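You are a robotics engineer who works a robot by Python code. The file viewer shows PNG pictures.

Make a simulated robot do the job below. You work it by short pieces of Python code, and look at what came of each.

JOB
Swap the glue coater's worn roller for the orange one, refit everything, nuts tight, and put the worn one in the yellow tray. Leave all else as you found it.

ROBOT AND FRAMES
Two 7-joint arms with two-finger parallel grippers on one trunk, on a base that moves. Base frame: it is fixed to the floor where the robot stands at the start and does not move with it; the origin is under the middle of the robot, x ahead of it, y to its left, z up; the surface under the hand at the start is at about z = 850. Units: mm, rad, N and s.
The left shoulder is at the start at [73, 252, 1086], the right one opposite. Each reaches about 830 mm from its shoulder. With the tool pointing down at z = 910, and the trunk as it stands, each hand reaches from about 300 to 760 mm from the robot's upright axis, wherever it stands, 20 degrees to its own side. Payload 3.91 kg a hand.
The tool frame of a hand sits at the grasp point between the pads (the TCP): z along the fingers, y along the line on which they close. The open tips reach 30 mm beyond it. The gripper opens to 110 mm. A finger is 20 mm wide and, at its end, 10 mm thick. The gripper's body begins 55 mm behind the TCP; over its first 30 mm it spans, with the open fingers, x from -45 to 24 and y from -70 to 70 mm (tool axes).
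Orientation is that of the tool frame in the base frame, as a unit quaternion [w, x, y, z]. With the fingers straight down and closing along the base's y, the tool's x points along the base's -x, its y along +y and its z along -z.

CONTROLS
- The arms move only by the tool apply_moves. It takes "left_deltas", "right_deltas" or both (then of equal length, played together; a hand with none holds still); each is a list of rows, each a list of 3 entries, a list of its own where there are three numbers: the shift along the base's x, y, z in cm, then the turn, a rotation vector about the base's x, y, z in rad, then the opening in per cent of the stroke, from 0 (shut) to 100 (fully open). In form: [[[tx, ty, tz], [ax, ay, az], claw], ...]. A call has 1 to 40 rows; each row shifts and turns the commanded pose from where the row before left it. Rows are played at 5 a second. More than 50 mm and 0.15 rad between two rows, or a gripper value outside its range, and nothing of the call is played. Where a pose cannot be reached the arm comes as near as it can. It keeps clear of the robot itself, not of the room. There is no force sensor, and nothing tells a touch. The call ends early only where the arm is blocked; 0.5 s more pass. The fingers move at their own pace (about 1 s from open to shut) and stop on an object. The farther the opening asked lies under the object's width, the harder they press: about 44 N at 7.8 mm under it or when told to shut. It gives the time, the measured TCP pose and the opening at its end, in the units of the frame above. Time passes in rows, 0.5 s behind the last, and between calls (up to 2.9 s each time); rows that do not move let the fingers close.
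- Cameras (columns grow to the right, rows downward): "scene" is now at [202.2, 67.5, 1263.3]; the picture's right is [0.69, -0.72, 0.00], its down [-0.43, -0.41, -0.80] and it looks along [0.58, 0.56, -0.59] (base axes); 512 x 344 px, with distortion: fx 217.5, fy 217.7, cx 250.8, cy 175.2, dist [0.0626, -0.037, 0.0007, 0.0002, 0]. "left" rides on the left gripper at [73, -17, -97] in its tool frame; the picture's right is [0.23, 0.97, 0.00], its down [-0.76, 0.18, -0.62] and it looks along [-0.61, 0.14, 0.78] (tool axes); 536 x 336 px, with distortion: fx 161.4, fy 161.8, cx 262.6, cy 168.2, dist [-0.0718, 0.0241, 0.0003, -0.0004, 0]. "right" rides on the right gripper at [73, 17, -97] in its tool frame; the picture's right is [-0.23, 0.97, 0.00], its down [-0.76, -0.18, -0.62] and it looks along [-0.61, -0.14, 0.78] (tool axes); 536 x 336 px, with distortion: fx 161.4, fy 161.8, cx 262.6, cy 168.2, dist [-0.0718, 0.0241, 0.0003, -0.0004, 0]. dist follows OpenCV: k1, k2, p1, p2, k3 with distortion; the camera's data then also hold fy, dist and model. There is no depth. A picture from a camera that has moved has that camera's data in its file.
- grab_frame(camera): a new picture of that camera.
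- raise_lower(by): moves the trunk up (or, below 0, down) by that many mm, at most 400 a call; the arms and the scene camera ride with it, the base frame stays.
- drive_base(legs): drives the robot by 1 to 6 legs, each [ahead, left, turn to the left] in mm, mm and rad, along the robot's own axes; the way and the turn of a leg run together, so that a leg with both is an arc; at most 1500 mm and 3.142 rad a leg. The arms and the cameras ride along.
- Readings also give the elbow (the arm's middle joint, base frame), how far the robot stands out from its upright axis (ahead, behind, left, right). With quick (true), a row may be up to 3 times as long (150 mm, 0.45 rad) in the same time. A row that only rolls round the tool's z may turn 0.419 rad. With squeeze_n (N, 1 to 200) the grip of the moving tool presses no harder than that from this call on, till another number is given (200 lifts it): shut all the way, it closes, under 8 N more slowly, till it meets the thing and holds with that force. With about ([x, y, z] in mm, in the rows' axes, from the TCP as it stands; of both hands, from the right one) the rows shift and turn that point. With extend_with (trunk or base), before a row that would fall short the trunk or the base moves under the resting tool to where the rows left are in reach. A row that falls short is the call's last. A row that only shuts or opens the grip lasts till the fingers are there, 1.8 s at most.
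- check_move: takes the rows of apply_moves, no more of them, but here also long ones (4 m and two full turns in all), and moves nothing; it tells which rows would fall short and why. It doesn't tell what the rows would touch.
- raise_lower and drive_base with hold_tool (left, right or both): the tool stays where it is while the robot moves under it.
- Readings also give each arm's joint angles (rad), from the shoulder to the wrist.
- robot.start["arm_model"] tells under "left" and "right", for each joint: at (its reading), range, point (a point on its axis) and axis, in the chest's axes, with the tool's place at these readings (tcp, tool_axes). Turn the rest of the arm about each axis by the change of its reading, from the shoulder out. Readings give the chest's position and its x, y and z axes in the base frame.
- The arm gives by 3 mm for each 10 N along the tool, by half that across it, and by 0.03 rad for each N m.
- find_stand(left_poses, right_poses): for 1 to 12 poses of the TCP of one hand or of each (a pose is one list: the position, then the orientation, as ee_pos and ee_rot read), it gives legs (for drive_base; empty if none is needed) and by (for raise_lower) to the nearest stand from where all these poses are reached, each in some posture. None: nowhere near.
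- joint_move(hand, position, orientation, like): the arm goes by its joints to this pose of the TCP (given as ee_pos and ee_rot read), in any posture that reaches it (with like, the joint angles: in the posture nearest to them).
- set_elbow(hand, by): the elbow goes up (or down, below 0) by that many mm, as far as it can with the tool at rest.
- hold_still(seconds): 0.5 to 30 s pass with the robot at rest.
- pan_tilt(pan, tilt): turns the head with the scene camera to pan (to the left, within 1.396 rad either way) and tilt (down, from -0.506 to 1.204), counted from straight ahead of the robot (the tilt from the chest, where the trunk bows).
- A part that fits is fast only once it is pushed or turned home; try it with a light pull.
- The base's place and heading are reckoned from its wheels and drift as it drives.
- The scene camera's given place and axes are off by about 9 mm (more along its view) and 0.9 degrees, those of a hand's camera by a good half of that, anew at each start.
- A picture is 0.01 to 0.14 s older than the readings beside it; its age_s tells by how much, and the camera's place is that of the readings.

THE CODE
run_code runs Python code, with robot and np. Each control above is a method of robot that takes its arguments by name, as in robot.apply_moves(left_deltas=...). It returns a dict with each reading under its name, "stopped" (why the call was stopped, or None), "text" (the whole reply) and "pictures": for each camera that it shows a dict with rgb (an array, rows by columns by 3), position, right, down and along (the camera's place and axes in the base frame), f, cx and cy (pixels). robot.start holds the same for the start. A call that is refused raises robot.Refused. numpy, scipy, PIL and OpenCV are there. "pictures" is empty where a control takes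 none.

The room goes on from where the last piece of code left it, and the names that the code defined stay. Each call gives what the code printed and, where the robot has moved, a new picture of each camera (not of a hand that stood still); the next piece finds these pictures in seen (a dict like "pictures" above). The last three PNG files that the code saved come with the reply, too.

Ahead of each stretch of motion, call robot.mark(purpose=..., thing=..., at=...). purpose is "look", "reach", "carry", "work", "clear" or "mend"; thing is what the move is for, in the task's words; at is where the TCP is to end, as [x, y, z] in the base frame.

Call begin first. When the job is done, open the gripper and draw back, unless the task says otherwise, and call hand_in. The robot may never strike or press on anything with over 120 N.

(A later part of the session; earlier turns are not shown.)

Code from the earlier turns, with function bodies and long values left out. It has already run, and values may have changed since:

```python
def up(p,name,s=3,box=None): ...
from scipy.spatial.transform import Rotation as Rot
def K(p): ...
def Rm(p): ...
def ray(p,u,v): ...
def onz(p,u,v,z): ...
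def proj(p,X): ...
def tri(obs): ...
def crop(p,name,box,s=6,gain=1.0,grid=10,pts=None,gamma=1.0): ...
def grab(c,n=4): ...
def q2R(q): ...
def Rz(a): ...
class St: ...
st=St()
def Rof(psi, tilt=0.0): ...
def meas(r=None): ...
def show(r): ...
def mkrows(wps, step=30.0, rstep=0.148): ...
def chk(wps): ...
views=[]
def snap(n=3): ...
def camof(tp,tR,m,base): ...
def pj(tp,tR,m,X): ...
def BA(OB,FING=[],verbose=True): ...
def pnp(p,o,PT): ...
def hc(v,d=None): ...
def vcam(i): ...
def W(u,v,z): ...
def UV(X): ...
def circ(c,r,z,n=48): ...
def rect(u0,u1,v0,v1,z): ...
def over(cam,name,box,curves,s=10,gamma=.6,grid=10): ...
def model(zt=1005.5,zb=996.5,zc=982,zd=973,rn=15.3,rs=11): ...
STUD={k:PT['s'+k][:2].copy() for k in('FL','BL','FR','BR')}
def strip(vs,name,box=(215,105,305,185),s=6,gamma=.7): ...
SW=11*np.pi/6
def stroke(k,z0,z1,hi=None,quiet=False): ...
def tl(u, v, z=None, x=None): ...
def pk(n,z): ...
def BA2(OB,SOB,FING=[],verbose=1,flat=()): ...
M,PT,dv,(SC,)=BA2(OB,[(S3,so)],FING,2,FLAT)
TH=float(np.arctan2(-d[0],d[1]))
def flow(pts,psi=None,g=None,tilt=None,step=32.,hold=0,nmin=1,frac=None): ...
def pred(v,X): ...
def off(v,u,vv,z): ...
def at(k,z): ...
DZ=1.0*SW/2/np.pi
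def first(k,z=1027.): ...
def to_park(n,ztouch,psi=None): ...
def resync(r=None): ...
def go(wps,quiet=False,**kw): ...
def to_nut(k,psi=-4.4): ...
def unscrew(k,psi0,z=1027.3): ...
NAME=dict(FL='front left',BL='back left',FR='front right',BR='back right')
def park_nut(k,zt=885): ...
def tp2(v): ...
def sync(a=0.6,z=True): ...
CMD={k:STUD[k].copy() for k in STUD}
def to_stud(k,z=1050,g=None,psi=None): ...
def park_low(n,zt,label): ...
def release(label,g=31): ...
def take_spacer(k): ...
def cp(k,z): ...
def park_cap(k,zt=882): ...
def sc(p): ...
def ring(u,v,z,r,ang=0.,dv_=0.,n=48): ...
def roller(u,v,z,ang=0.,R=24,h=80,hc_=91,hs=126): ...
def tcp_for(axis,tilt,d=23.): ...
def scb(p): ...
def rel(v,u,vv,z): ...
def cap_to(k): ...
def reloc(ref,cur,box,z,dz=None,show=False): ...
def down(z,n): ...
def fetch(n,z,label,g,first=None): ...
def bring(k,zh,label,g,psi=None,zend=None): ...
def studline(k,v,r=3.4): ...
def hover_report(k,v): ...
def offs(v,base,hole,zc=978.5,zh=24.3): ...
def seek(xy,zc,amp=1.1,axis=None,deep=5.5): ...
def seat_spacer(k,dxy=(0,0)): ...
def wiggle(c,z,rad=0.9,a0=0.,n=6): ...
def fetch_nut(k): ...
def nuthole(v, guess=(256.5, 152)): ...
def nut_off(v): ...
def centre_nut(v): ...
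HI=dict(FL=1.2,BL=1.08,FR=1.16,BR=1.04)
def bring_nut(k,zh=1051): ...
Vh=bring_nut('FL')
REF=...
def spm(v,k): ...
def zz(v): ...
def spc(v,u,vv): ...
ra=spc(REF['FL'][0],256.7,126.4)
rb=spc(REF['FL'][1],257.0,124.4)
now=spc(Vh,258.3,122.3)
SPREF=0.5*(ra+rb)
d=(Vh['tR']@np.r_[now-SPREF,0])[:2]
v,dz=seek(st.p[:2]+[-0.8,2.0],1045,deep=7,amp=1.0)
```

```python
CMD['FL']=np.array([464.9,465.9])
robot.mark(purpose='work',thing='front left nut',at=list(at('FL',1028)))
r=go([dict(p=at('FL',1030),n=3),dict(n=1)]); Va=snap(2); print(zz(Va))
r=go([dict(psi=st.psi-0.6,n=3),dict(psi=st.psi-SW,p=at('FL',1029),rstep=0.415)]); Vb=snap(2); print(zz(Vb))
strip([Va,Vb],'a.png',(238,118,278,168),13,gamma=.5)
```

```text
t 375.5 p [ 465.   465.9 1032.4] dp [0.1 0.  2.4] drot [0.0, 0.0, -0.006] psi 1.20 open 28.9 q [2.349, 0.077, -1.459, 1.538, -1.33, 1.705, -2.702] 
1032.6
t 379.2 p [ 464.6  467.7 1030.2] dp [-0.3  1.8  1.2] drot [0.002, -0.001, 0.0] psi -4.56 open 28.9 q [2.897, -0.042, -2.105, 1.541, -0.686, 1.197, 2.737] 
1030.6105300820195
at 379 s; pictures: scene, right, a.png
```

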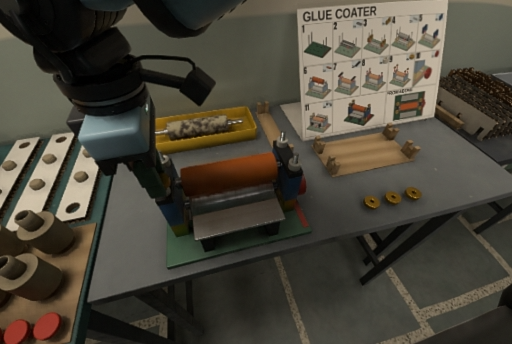

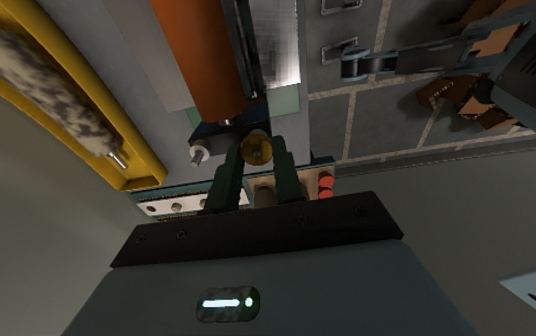

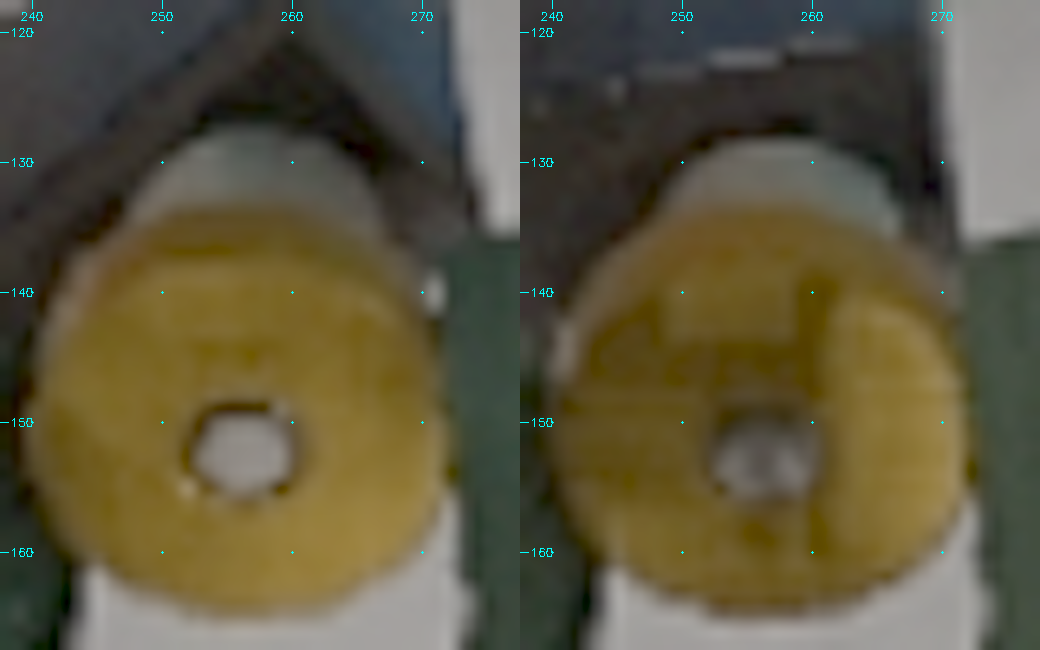

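```python
def yawerr(r=None):
    p,R=meas(r); return Rot.from_matrix(R@st.R.T).as_rotvec()[2]
def back(k,z0,ang=SW): return [dict(g=34,n=1),dict(psi=st.psi+ang,p=at(k,z0),rstep=0.415),dict(n=1),dict(g=15,n=1)]
def screw(k,z0,z1):
    return go(back(k,z0)+[dict(psi=st.psi,p=at(k,z1),rstep=0.415)])
CMD['FL']=np.array([465.1,465.2])
z=1029.3; L=[]
for i in range(2):
    r=screw('FL',z,z-DZ); z-=DZ; L.append(snap(2)); print(zz(L[-1]))
    if yawerr()>0.018: print('tight?'); break
strip([Vb]+L,'a.png',(238,118,278,168),11,gamma=.5)
```

```text
t 386.5 p [ 466.1  465.4 1026.9] dp [ 1.    0.2  -1.48] drot [0.003, 0.0, -0.003] psi -4.56 open 26.8 q [2.782, 0.016, -1.977, 1.548, -0.848, 1.279, 2.843] 
1027.7549606370103
t 394.0 p [ 465.6  463.8 1025.4] dp [ 0.5  -1.4  -2.07] drot [-0.006, -0.0, -0.006] psi -4.56 open 26.8 q [2.78, 0.016, -1.974, 1.548, -0.857, 1.29, 2.85] 
1026.0912685373992
at 394 s; pictures: scene, right, a.png
```

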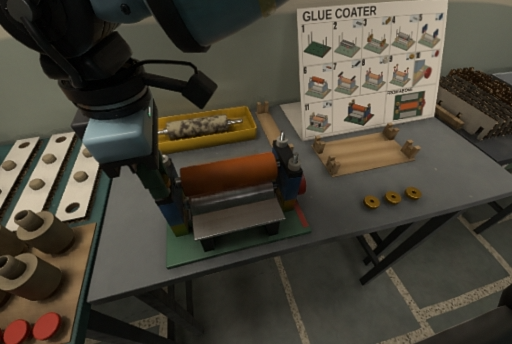

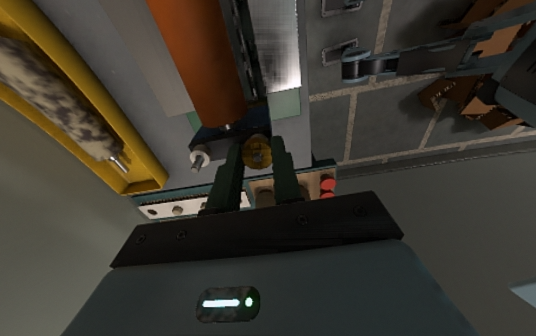

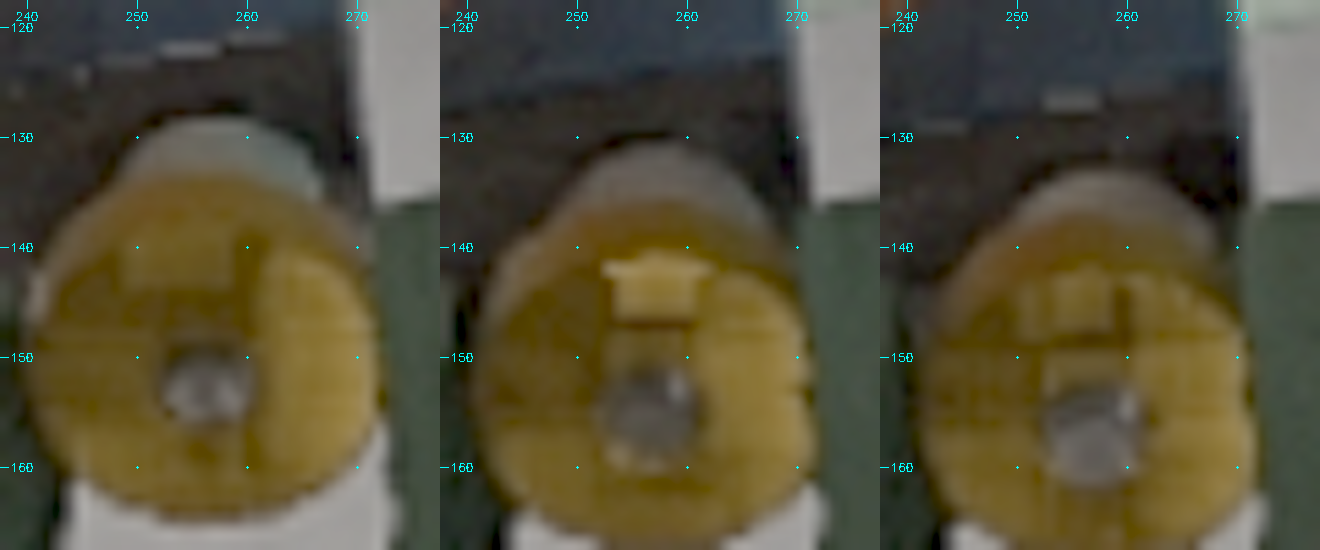

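```python
st.p+=np.array([0.4,-1.0,-1.4]); CMD['FL']=np.array([465.3,465.6])
def tighten(k,z,first=0.8,step=0.8,regrip=True):
    lo=st.psi if regrip else HI[k]-SW
    if regrip: go(back(k,z)+[dict(psi=st.psi+SW-first,p=at(k,z-first/6.28),rstep=0.4)])
    while yawerr()<0.018 and st.psi>lo+0.05:
        a=min(step,st.psi-lo); go([dict(psi=st.psi-a,p=st.p-[0,0,a/6.28],rstep=0.3)])
    print('turned in this stroke',lo+SW-st.psi,'give',yawerr()); return snap(2)
v=tighten('FL',1027.5); S8=grab('scene',2)
strip([L[-1],v],'a.png',(238,122,278,175),11,gamma=.5)
```

```text
t 398.7 p [ 466.9  466.6 1025.3] dp [ 1.6   1.   -2.07] drot [-0.006, 0.001, 0.001] psi 0.40 open 28.3 q [2.313, 0.073, -1.426, 1.543, -1.367, 1.738, -1.897] 
t 399.7 p [ 466.1  464.1 1025.4] dp [ 0.8  -1.5  -1.85] drot [-0.001, -0.004, 0.001] psi -0.40 open 28.7 q [2.37, 0.082, -1.485, 1.548, -1.316, 1.682, -1.107] 
t 400.7 p [ 464.6  467.  1023.9] dp [-0.7   1.4  -3.22] drot [-0.005, 0.003, 0.016] psi -1.20 open 27.0 q [2.428, 0.077, -1.552, 1.538, -1.251, 1.628, -0.34] 
t 401.6 p [ 466.3  468.1 1026.1] dp [ 1.    2.5  -0.89] drot [-0.003, -0.007, 0.006] psi -2.00 open 28.9 q [2.482, 0.075, -1.614, 1.539, -1.204, 1.573, 0.45] 
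t 402.6 p [ 466.3  465.5 1024.7] dp [ 1.   -0.1  -2.16] drot [-0.007, -0.005, 0.002] psi -2.80 open 28.9 q [2.564, 0.07, -1.714, 1.541, -1.119, 1.494, 1.22] 
t 403.9 p [ 463.4  466.4 1025.8] dp [-1.9   0.8  -0.94] drot [-0.008, -0.0, -0.001] psi -3.60 open 28.9 q [2.641, 0.056, -1.803, 1.543, -1.026, 1.422, 1.984] 
t 404.8 p [ 463.9  467.9 1025.9] dp [-1.4   2.3  -0.71] drot [-0.006, 0.005, 0.006] psi -4.40 open 29.0 q [2.737, 0.021, -1.929, 1.536, -0.899, 1.323, 2.702] 
t 405.7 p [ 465.6  467.5 1026.5] dp [ 0.3   1.9  -0.08] drot [-0.004, -0.005, -0.004] psi -4.56 open 28.1 q [2.763, 0.014, -1.957, 1.545, -0.876, 1.297, 2.864] 
turned in this stroke 5.759586531581287 give -0.00424563366349035
at 406 s; pictures: scene, right, a.png
```

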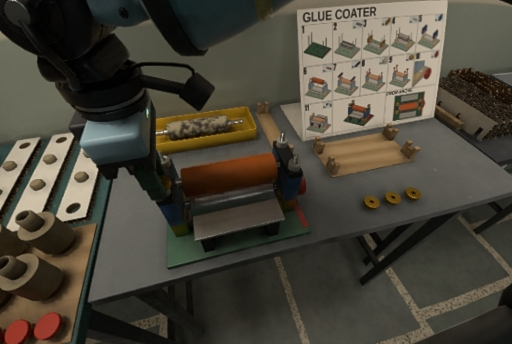

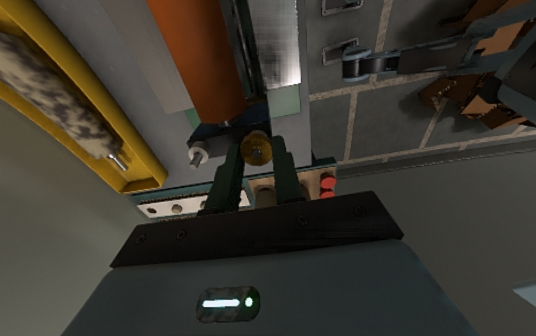

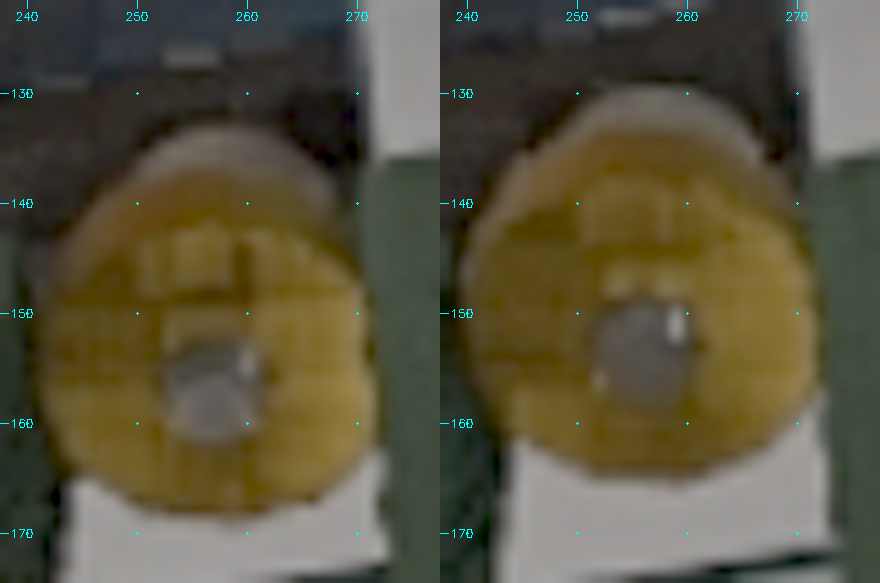

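```python
print('plate corner predicted',pred(v,[PT['pFL']]))
crop(v,'b.png',(270,80,320,130),8,gamma=.6,pts=pred(v,[PT['pFL'],PT['t1FL']]))
robot.mark(purpose='clear',thing='front left nut',at=list(at('FL',1060)))
go([dict(g=36,n=1)])
st.p+=np.array([0,0.8,-0.5])
def fetch_nut(k):
    n='n'+k; robot.mark(purpose='reach',thing=NAME[k]+' nut',at=list(pk(n,887)))
    a=UV(st.p); b=UV(pk(n,0)); pts=[W(a[0],a[1],1056)]
    if a[1]>0: pts+=[W(a[0],a[1]-45,1070),W(a[0]*.5+b[0]*.5,-100,1072),W(b[0],-205,1055)]
    else: pts+=[W(a[0],a[1]-30,1068),W(b[0],-205,1060)]
    pts+=[W(b[0],b[1]+3,1000),pk(n,965)]
    go(flow(pts,psi=TH-0.28,g=38,step=34,hold=max(1,1052-st.p[2]))+[dict(p=pk(n,905),psi=TH,n=2),dict(p=pk(n,890),n=2),dict(n=1)])
    return snap(3)
Va=fetch_nut('BR'); Vb,d,z=centre_nut(Va)
strip([Va,Vb],'a.png',(235,125,280,175),9,gamma=.6)
```

```text
plate corner predicted [[301.2  111.95]]
t 407.0 p [ 464.5  468.1 1026.5] dp [-0.8   2.5  -0.08] drot [-0.003, 0.005, -0.007] psi -4.56 open 40.2 q [2.759, 0.016, -1.955, 1.539, -0.871, 1.3, 2.861] 
t 414.4 p [491.6 -17.5 890.7] dp [-0.99  2.46  0.7 ] drot [-0.002, 0.004, -0.003] psi 0.13 open 41.2 q [2.019, 1.471, -1.492, 2.079, -1.581, 1.573, -2.519] 
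hole [254.01 151.11] tool [-1.24 -3.14 29.06] move [ 1.63 -2.96]
t 415.1 p [491.5 -19.6 885.8] dp [-2.47  2.88  0.86] drot [-0.002, 0.004, -0.003] psi 0.13 open 41.2 q [2.009, 1.473, -1.497, 2.07, -1.588, 1.56, -2.527] 
hole [256.38 152.63] tool [-0.02 -0.44 23.81] move [ 0.08 -0.43]
at 415 s; pictures: scene, right, b.png, a.png
```

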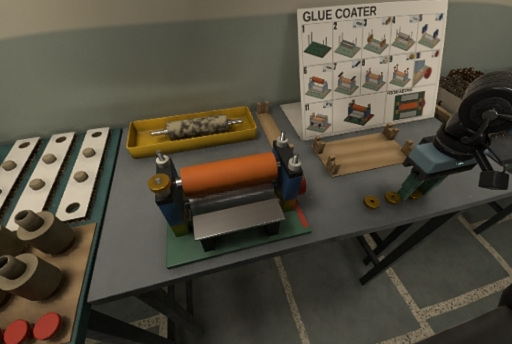

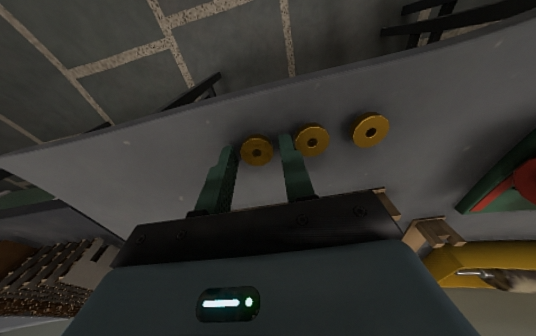

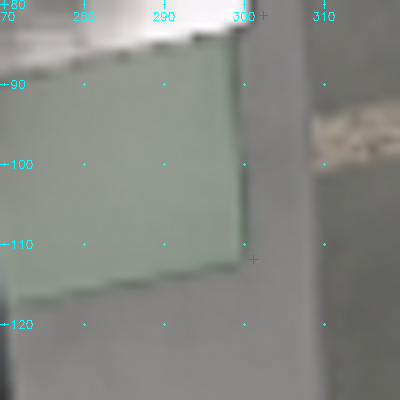

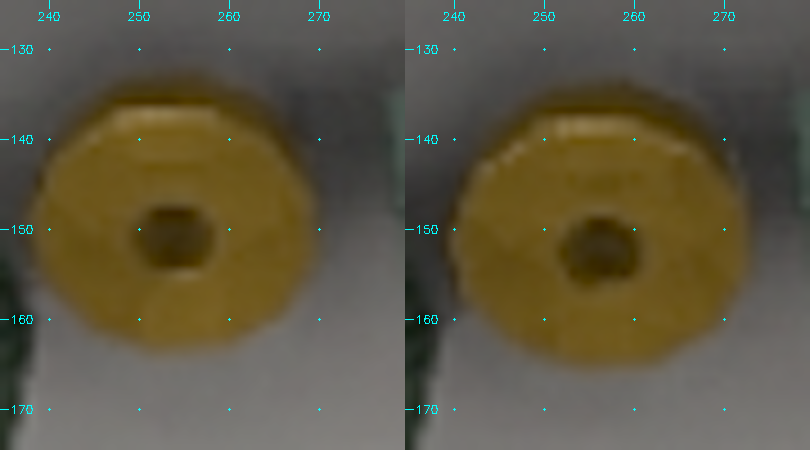

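```python
st.p+=np.array([-1.3,2.3,0.6])
Vh=bring_nut('BR'); print(0.5*(Vh['tp']+tp2(Vh))-at('BR',0))
for ref in REF['BR']: print('offset by cap',reloc(ref,Vh,(240,108,273,126),975), 0.5*(ref['tp']+tp2(ref))-at('BR',0))
strip([REF['BR'][0],REF['BR'][-1],Vh],'a.png',(238,112,278,168),13,gamma=.5)
```

```text
t 415.7 p [491.5 -19.6 886. ] dp [-1.17  0.58  0.46] drot [-0.002, -0.002, -0.003] psi 0.13 open 28.6 q [2.009, 1.477, -1.497, 2.077, -1.595, 1.555, -2.524] 
t 419.3 p [ 552.   264.9 1049.9] dp [ 0.74 -0.41 -1.1 ] drot [-0.0, 0.004, -0.006] psi 1.04 open 28.6 q [2.368, 0.609, -1.459, 1.7, -1.316, 1.796, -2.897] 
[   0.65   -0.96 1050.38]
offset by cap (array([0.6, 0.2]), np.float32(0.909256)) [  -0.44   -0.57 1036.88]
offset by cap (array([1.2, 0.6]), np.float32(0.90974927)) [  -0.24   -0.72 1040.18]
at 419 s; pictures: scene, right, a.png
```

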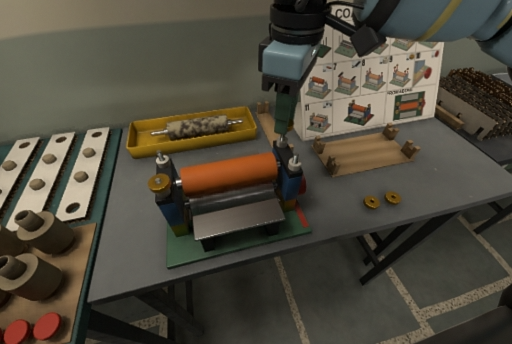

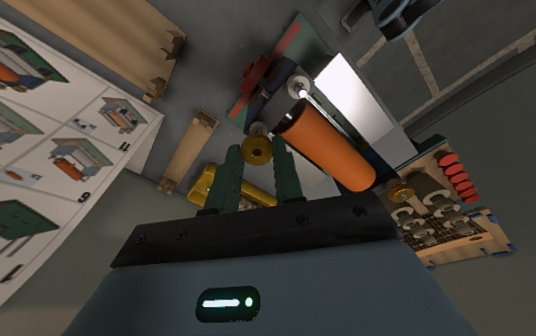

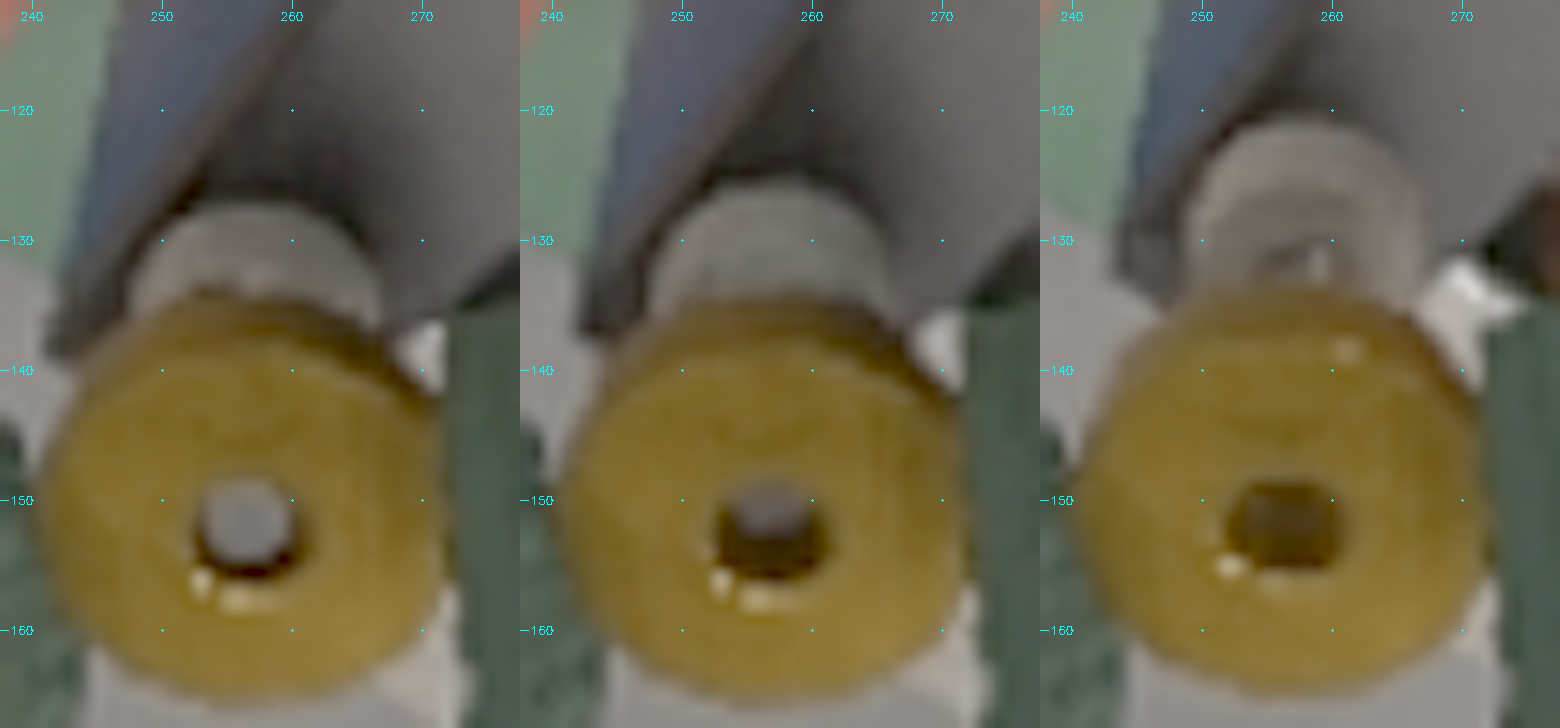

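```python
ra=spc(REF['BR'][0],257.2,127.0); rb=spc(REF['BR'][1],257.1,125.4); now=spc(Vh,257.7,120.7); print(ra,rb,now)
d=(Vh['tR']@np.r_[now-0.5*(ra+rb)-np.array([0.3,-0.4]),0])[:2]; print(d)
d=0.6*d+0.4*np.array([-0.9,-0.3])
def start_nut(k,d):
    v,dz=seek(st.p[:2]+d,1045,deep=7,amp=0.9)
    if dz>2.3: return [v],False
    CMD[k]=st.p[:2].copy()
    robot.mark(purpose='work',thing=NAME[k]+' nut',at=list(at(k,1028)))
    go([dict(p=at(k,1030),n=3),dict(n=1)]); a=snap(2); print(zz(a))
    if zz(a)>1035: return [v,a],False
    go([dict(psi=st.psi-0.6,n=3),dict(psi=st.psi-SW,p=at(k,1029),rstep=0.415)]); b=snap(2); print(zz(b))
    return [v,a,b],True
L,ok=start_nut('BR',d); print(ok)
strip(L,'a.png',(238,118,278,168),11,gamma=.5)
```

```text
[8.43 1.63] [8.73 1.52] [9.5  2.14]
[-1.14 -0.04]
t 421.3 p [ 551.4  264.3 1038.1] dp [ 1.18 -0.87  0.1 ] drot [0.002, 0.001, 0.0] psi 1.04 open 28.6 q [2.347, 0.613, -1.463, 1.716, -1.333, 1.78, -2.899] 
dz 1.2716126201228235
t 422.2 p [ 551.1  265.5 1032.9] dp [0.88 0.33 2.9 ] drot [0.002, -0.003, -0.002] psi 1.04 open 28.5 q [2.335, 0.618, -1.466, 1.728, -1.347, 1.768, -2.894] 
1033.344060097414
t 425.9 p [ 551.4  263.  1030.3] dp [ 1.18 -2.17  1.3 ] drot [-0.003, 0.0, 0.0] psi -4.72 open 27.0 q [2.759, 0.552, -2.042, 1.731, -1.045, 1.412, 2.728] 
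1030.5470999683357
True
at 426 s; pictures: scene, right, a.png
```

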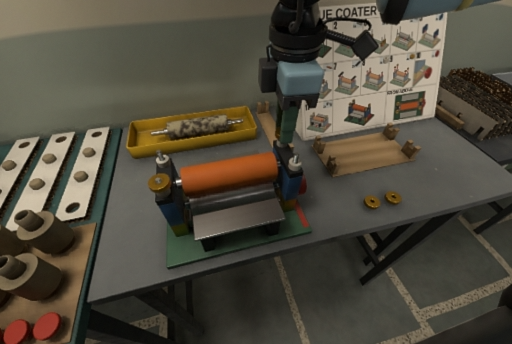

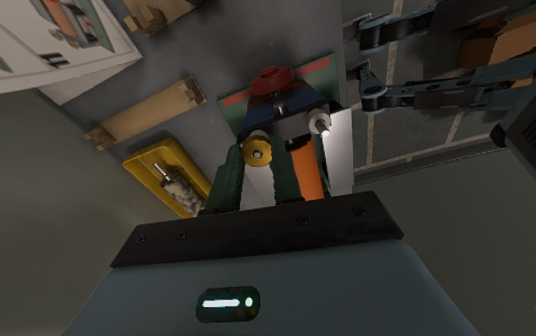

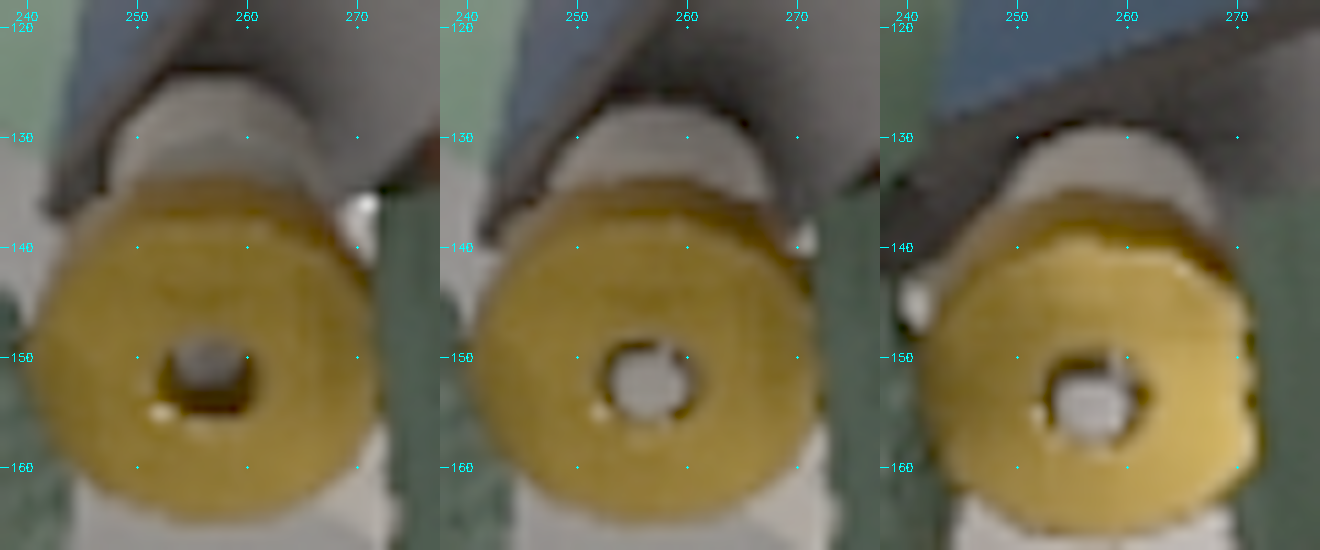

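```python
S7_=7*np.pi/4
def screw(k,z0,z1,ang=S7_): return go(back(k,z0,ang)+[dict(psi=st.psi,p=at(k,z1),rstep=0.4)])
st.p+=np.array([0.6,-0.5,0.]); CMD['BR']=STUD['BR']+np.array([-0.1,-0.5])
z=1029.5; L=[]
for i in range(2):
    r=screw('BR',z,z-1.1); z-=1.1; L.append(snap(2)); print(zz(L[-1])); sync(0.3)
strip(L,'a.png',(238,122,278,175),9,gamma=.5)
```

```text
t 433.2 p [ 552.   263.6 1026.5] dp [ 0.84 -1.21 -1.9 ] drot [-0.004, 0.001, -0.006] psi -4.72 open 26.9 q [2.74, 0.555, -2.03, 1.733, -1.059, 1.415, 2.742] 
1027.0836086811473
t 440.6 p [ 551.6  263.7 1025.4] dp [ 0.44 -1.11 -1.9 ] drot [-0.001, 0.001, -0.013] psi -4.72 open 26.9 q [2.73, 0.56, -2.019, 1.735, -1.068, 1.419, 2.749] 
1026.2360620205902
at 441 s; pictures: scene, right, a.png
```

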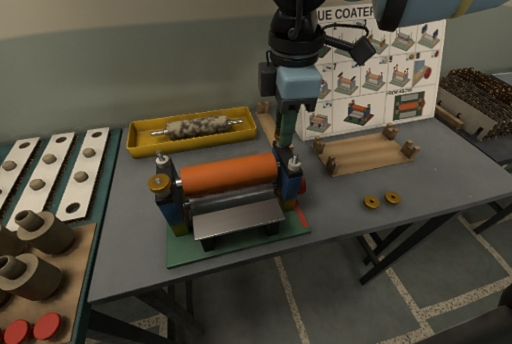

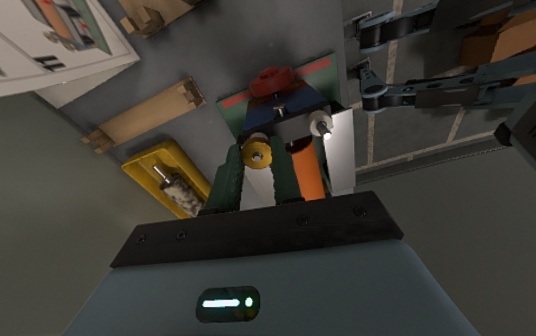

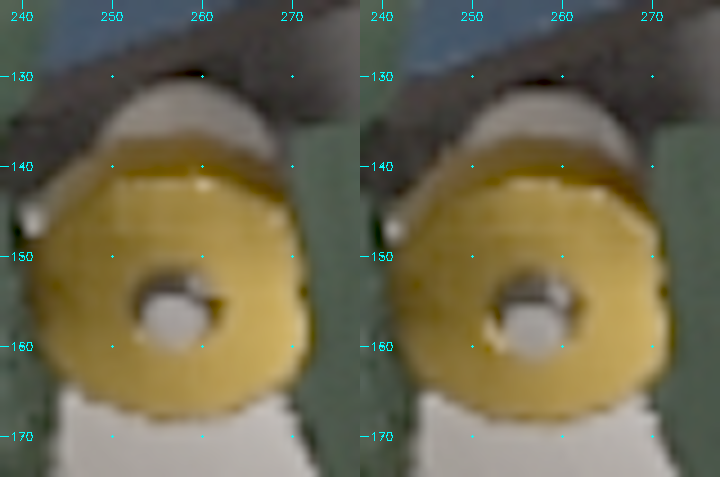

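```python
def tighten(k,z,first=1.2,step=0.58):
    lo=st.psi; go(back(k,z,S7_)+[dict(psi=st.psi+S7_-first,p=at(k,z-first/6.28),rstep=0.4)])
    ops=[st.last['right_opening']]; gv=[yawerr()]; ch=0
    while st.psi>lo+0.05:
        a=min(step,st.psi-lo); go([dict(psi=st.psi-a,p=st.p-[0,0,a/9],rstep=0.3)])
        ops.append(st.last['right_opening']); gv.append(yawerr())
        if abs(ops[-1]-ops[-2])>0.5: ch+=1
        if ch>=2 and max(np.diff(ops))>0.7: break
    print('turned',lo+S7_-st.psi,'openings',ops,'give',np.round(gv,3).tolist()); return snap(2)
v=tighten('BR',1027.8)
strip([L[-1],v],'a.png',(238,122,278,175),9,gamma=.5)
```

```text
t 445.9 p [ 551.   264.4 1026.7] dp [-0.16 -0.41 -0.91] drot [0.0, 0.002, -0.004] psi -0.42 open 26.9 q [2.396, 0.625, -1.562, 1.738, -1.307, 1.705, -1.438] 
t 446.6 p [ 551.3  264.7 1026.6] dp [ 0.14 -0.11 -0.94] drot [0.002, 0.004, -0.004] psi -1.00 open 26.9 q [2.431, 0.623, -1.609, 1.737, -1.285, 1.674, -0.869] 
t 447.4 p [ 550.9  266.2 1026.5] dp [-0.26  1.39 -0.98] drot [0.001, -0.001, 0.003] psi -1.58 open 26.9 q [2.464, 0.621, -1.66, 1.737, -1.264, 1.641, -0.304] 
t 448.4 p [ 551.1  264.2 1026.7] dp [-0.06 -0.61 -0.72] drot [0.004, -0.007, 0.017] psi -2.16 open 27.0 q [2.519, 0.621, -1.717, 1.744, -1.236, 1.602, 0.251] 
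t 449.2 p [ 548.8  264.9 1026.3] dp [-2.36  0.09 -1.05] drot [0.001, -0.006, 0.001] psi -2.74 open 28.6 q [2.548, 0.618, -1.758, 1.747, -1.213, 1.581, 0.84] 
t 450.1 p [ 549.7  265.2 1025.5] dp [-1.46  0.39 -1.79] drot [0.002, -0.004, 0.012] psi -3.32 open 28.5 q [2.604, 0.606, -1.834, 1.747, -1.175, 1.531, 1.393] 
t 451.0 p [ 551.   265.9 1025.9] dp [-0.16  1.09 -1.32] drot [0.001, 0.002, 0.008] psi -3.90 open 27.1 q [2.642, 0.59, -1.904, 1.738, -1.136, 1.489, 1.951] 
turned 4.68 openings [26.9, 26.9, 26.9, 27.0, 28.6, 28.5, 27.1] give [-0.004, -0.004, 0.003, 0.017, 0.001, 0.012, 0.008]
at 451 s; pictures: scene, right, a.png
```

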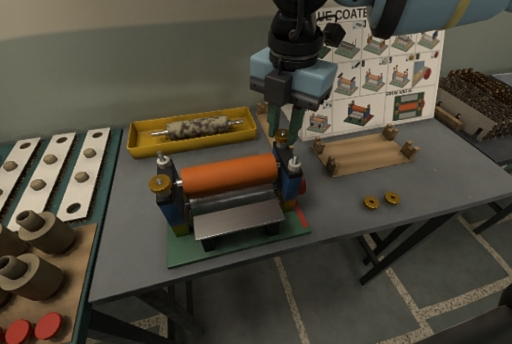

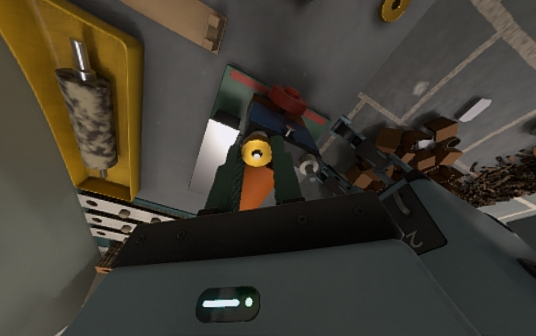

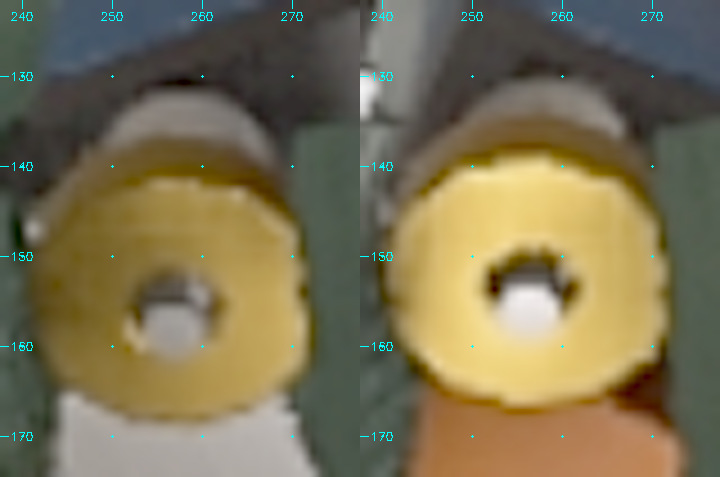

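```python
robot.mark(purpose='clear',thing='back right nut',at=list(at('BR',1060)))
go([dict(g=36,n=1)]); st.p+=np.array([-0.3,0.3,-0.7]); st.R=Rz(-0.003)@st.R
Va=fetch_nut('BL'); dpa=0.5*(Va['tp']+tp2(Va))-st.p
Vb,d,z=centre_nut(Va); dpb=0.5*(Vb['tp']+tp2(Vb))-st.p; print(dpa,dpb)
assert np.linalg.norm(d)<1.3
st.p+=0.35*(dpa+dpb)*np.array([1,1,0.5])
Vh=bring_nut('BL'); print(0.5*(Vh['tp']+tp2(Vh))-at('BL',0))
for ref in REF['BL']: print('offset by cap',reloc(ref,Vh,(240,108,273,126),975), 0.5*(ref['tp']+tp2(ref))-at('BL',0))
strip([REF['BL'][0],REF['BL'][-1],Vh],'a.png',(238,112,278,168),13,gamma=.5)
```

```text
t 451.7 p [ 550.   263.6 1025.7] dp [-1.16 -1.21 -1.52] drot [0.001, 0.002, -0.002] psi -3.90 open 39.1 q [2.644, 0.592, -1.904, 1.738, -1.136, 1.489, 1.96] 
t 458.4 p [478.   77.7 889. ] dp [-1.7 -1.5 -1. ] drot [0.0, 0.0, 0.001] psi 0.13 open 41.0 q [2.182, 1.274, -1.684, 2.206, -1.576, 1.525, -2.196] 
hole [255.19 153.31] tool [-2.79 -2.38 27.45] move [ 3.08 -1.99]
t 458.9 p [481.2  76.8 885.4] dp [-1.12 -0.71 -1.15] drot [-0.0, 0.002, 0.001] psi 0.13 open 41.0 q [2.175, 1.274, -1.688, 2.197, -1.581, 1.518, -2.203] 
hole [256.15 153.22] tool [-1.03 -0.93 24.53] move [ 1.15 -0.78]
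[-1.21 -0.55 -0.25] [-1.67 -0.26  0.28]
Traceback (most recent call last):
  File "code103", line 6, in <module>
    assert np.linalg.norm(d)<1.3
           ^^^^^^^^^^^^^^^^^^^^^
AssertionError
at 459 s; pictures: scene, right
```

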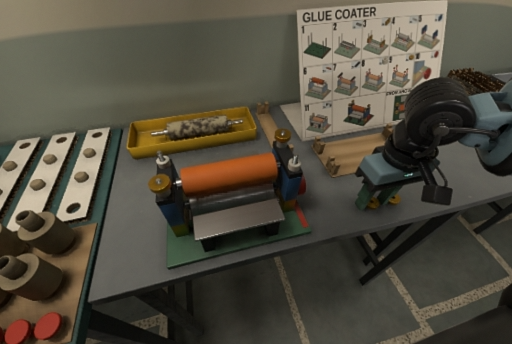

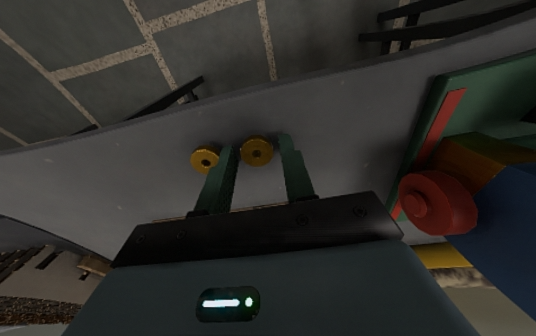

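```python
go([dict(p=st.p+np.r_[0.7*d,0],n=1)])
st.p+=0.4*(dpa+dpb)*np.array([1,1,0.5])
Vh=bring_nut('BL'); print(0.5*(Vh['tp']+tp2(Vh))-at('BL',0))
for ref in REF['BL']: print('offset by cap',reloc(ref,Vh,(240,108,273,126),975), 0.5*(ref['tp']+tp2(ref))-at('BL',0))
strip([REF['BL'][0],REF['BL'][-1],Vh],'a.png',(238,112,278,168),13,gamma=.5)
```

```text
t 459.5 p [482.2  75.6 886.1] dp [-0.92 -1.36 -0.45] drot [0.002, 0.0, 0.001] psi 0.13 open 41.0 q [2.175, 1.274, -1.686, 2.192, -1.583, 1.518, -2.21] 
t 460.0 p [482.2  75.7 886.1] dp [ 0.23 -0.94 -0.46] drot [0.002, 0.0, 0.001] psi 0.13 open 28.2 q [2.175, 1.274, -1.686, 2.192, -1.581, 1.518, -2.21] 
t 464.3 p [ 524.7  472.9 1051.3] dp [0.7 0.6 0.3] drot [0.004, -0.002, -0.001] psi 1.08 open 28.2 q [2.391, 0.03, -1.485, 1.276, -1.323, 1.737, -2.798] 
[   0.33    0.65 1052.02]
offset by cap (array([ 1.4, -1.8]), np.float32(0.5527162)) [   0.31   -0.87 1035.5 ]
offset by cap (array([ 2.6, -1.6]), np.float32(0.6011853)) [   0.33   -0.18 1039.49]
at 464 s; pictures: scene, right, a.png
```

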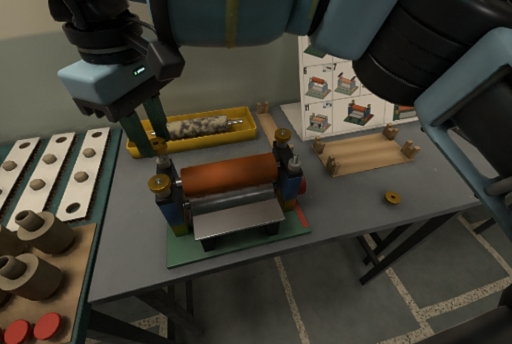

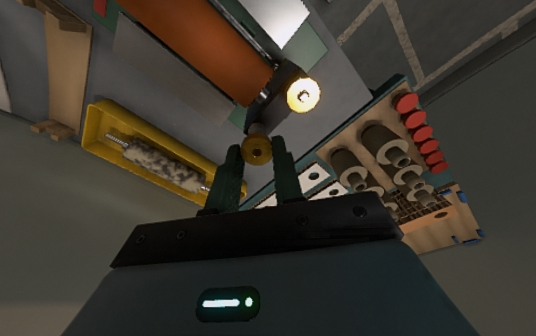

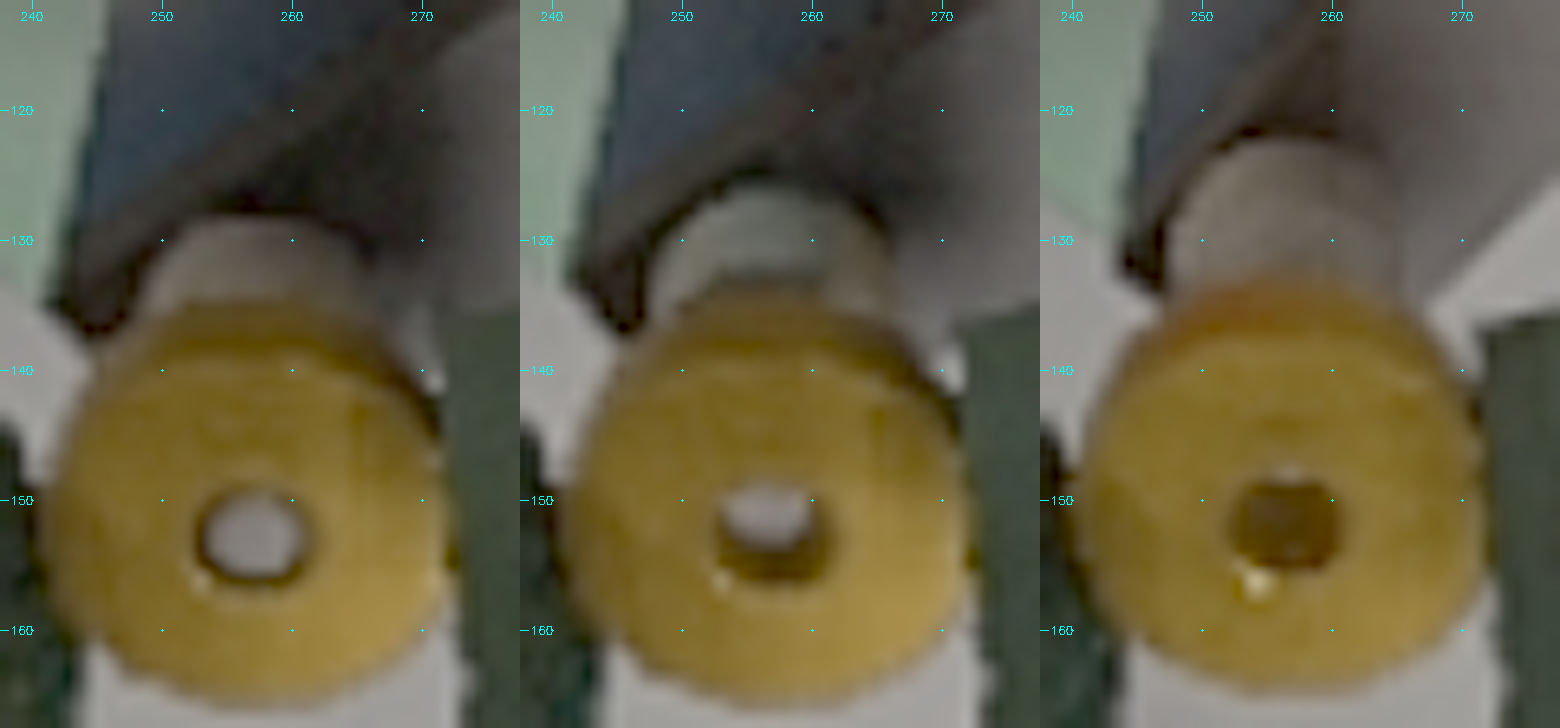

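```python
ra=spc(REF['BL'][0],257.2,128.1); rb=spc(REF['BL'][1],256.9,125.8); now=spc(Vh,256.3,122.0); print(ra,rb,now)
d=(Vh['tR']@np.r_[now-0.5*(ra+rb)-np.array([0.4,-0.4]),0])[:2]; print(d)
d=0.7*d+0.3*np.array([-0.3,-0.3])
L,ok=start_nut('BL',d); print(ok)
strip(L,'a.png',(238,118,278,168),11,gamma=.5)
```

```text
[7.87 1.53] [8.65 1.31] [7.75 0.08]
[1.25 0.36]
t 466.1 p [ 524.8  472.3 1038. ] dp [ 0.01 -0.16  0.  ] drot [0.003, -0.001, -0.005] psi 1.08 open 26.9 q [2.379, 0.035, -1.515, 1.292, -1.325, 1.702, -2.794] 
dz 0.04437545186283387
t 467.0 p [ 525.2  473.3 1032.2] dp [0.41 0.84 2.2 ] drot [0.008, -0.005, -0.005] psi 1.08 open 26.9 q [2.37, 0.038, -1.52, 1.304, -1.333, 1.691, -2.787] 
1032.5331150098245
t 470.9 p [ 526.5  473.  1030.7] dp [1.71 0.54 1.7 ] drot [0.0, 0.0, -0.005] psi -4.68 open 26.8 q [2.82, -0.103, -2.192, 1.293, -0.646, 1.271, 2.69] 
1031.25
True
at 471 s; pictures: scene, right, a.png
```

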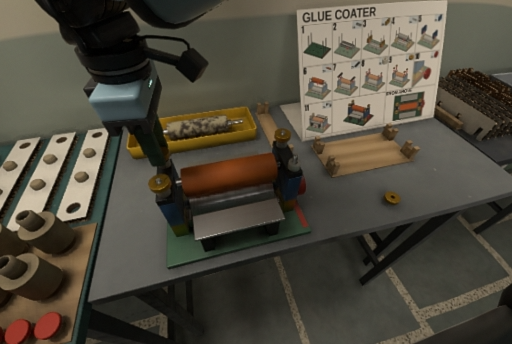

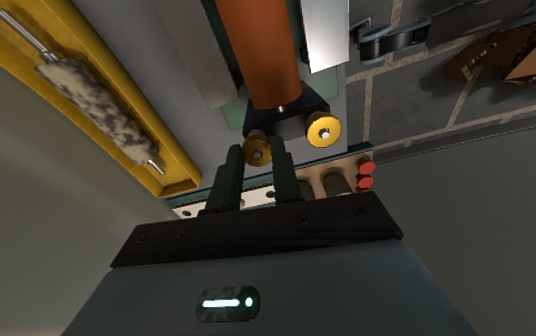

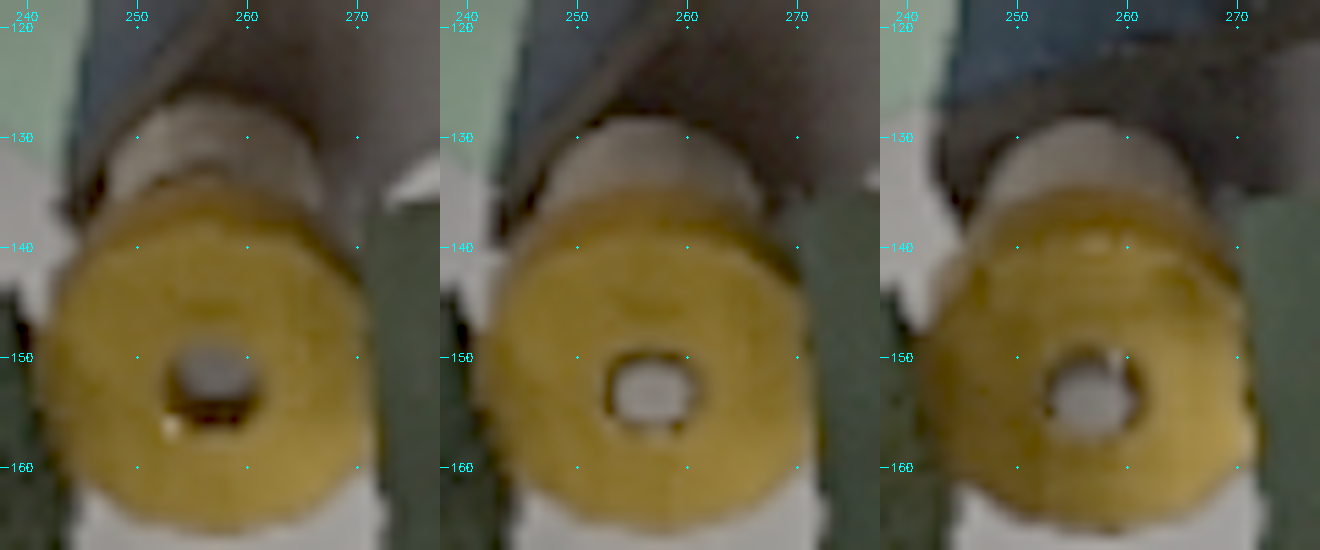

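```python
robot.mark(purpose='work',thing='back left nut' if 'BL' not in NAME else NAME['BL']+' nut',at=list(at('BL',1027.8)))
sync(0.3,z=False)
CMD['BL']=st.p[:2].copy()
z=1029.5
vs=[]
for i in range(2):
    r=screw('BL',z,z-1.1); z-=1.1
    print(r['right_opening'],np.array(r['right_ee_pos'])-st.p,yawerr()); vs.append(snap(2)); print(zz(vs[-1]))
    sync(0.3,z=False); CMD['BL']=st.p[:2].copy()
strip(vs,'a.png')
```

```text
t 478.2 p [ 526.3  472.7 1027.2] dp [ 1.    0.08 -1.2 ] drot [0.004, 0.004, -0.002] psi -4.68 open 26.8 q [2.786, -0.075, -2.138, 1.3, -0.71, 1.292, 2.723] 
26.8 [ 1.    0.08 -1.2 ] -0.0016875568167984984
1028.122625253888
t 485.7 p [ 525.9  473.8 1025.1] dp [ 0.3   1.15 -2.2 ] drot [0.0, 0.0, -0.005] psi -4.68 open 26.8 q [2.77, -0.068, -2.117, 1.306, -0.744, 1.297, 2.749] 
26.8 [ 0.3   1.15 -2.2 ] -0.004515791909552808
1026.1
at 486 s; pictures: scene, right, a.png
```

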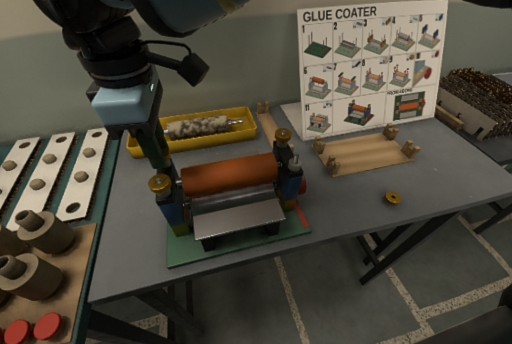

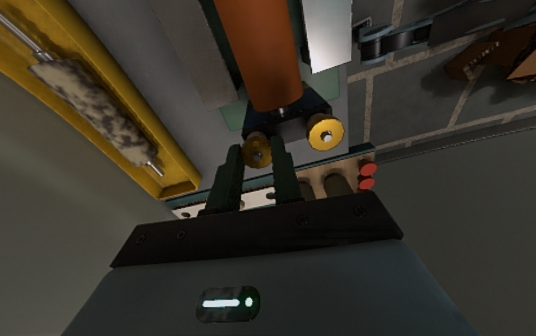

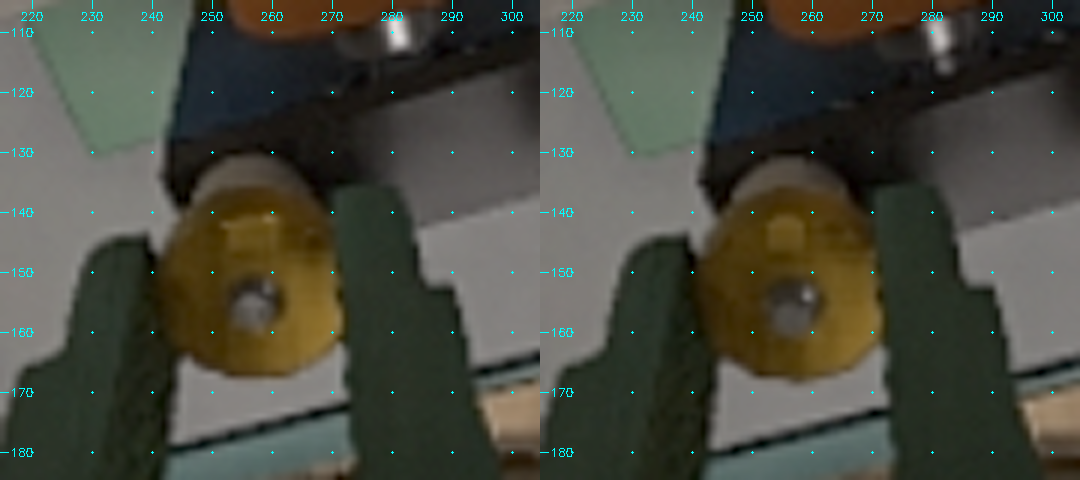

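```python
v=tighten('BL',1027.8,first=2.2); print(zz(v)); strip([vs[-1],v],'a.png')
```

```text
t 491.8 p [ 525.8  473.6 1025.5] dp [ 0.11  0.61 -1.95] drot [0.003, -0.003, 0.008] psi -1.38 open 26.8 q [2.47, 0.037, -1.674, 1.309, -1.201, 1.576, -0.368] 
t 492.7 p [ 525.8  473.3 1025.4] dp [ 0.11  0.31 -1.99] drot [0.0, 0.0, 0.027] psi -1.96 open 26.7 q [2.499, 0.03, -1.719, 1.304, -1.157, 1.552, 0.18] 
t 493.5 p [ 525.7  473.5 1024.8] dp [ 0.01  0.51 -2.52] drot [0.004, -0.001, 0.011] psi -2.54 open 28.8 q [2.562, 0.021, -1.801, 1.309, -1.079, 1.491, 0.749] 
t 494.3 p [ 526.4  473.2 1025.5] dp [ 0.71  0.21 -1.76] drot [0.0, 0.0, 0.016] psi -3.12 open 28.6 q [2.604, 0.009, -1.862, 1.306, -1.016, 1.452, 1.297] 
t 495.2 p [ 527.2  472.1 1024. ] dp [ 1.51 -0.89 -3.19] drot [0.001, -0.002, 0.015] psi -3.70 open 27.1 q [2.658, -0.012, -1.951, 1.306, -0.932, 1.395, 1.841] 
turned 4.5200000000000005 openings [26.8, 26.7, 28.8, 28.6, 27.1] give [0.008, 0.027, 0.011, 0.016, 0.015]
1024.2704680854467
at 495 s; pictures: scene, right, a.png
```

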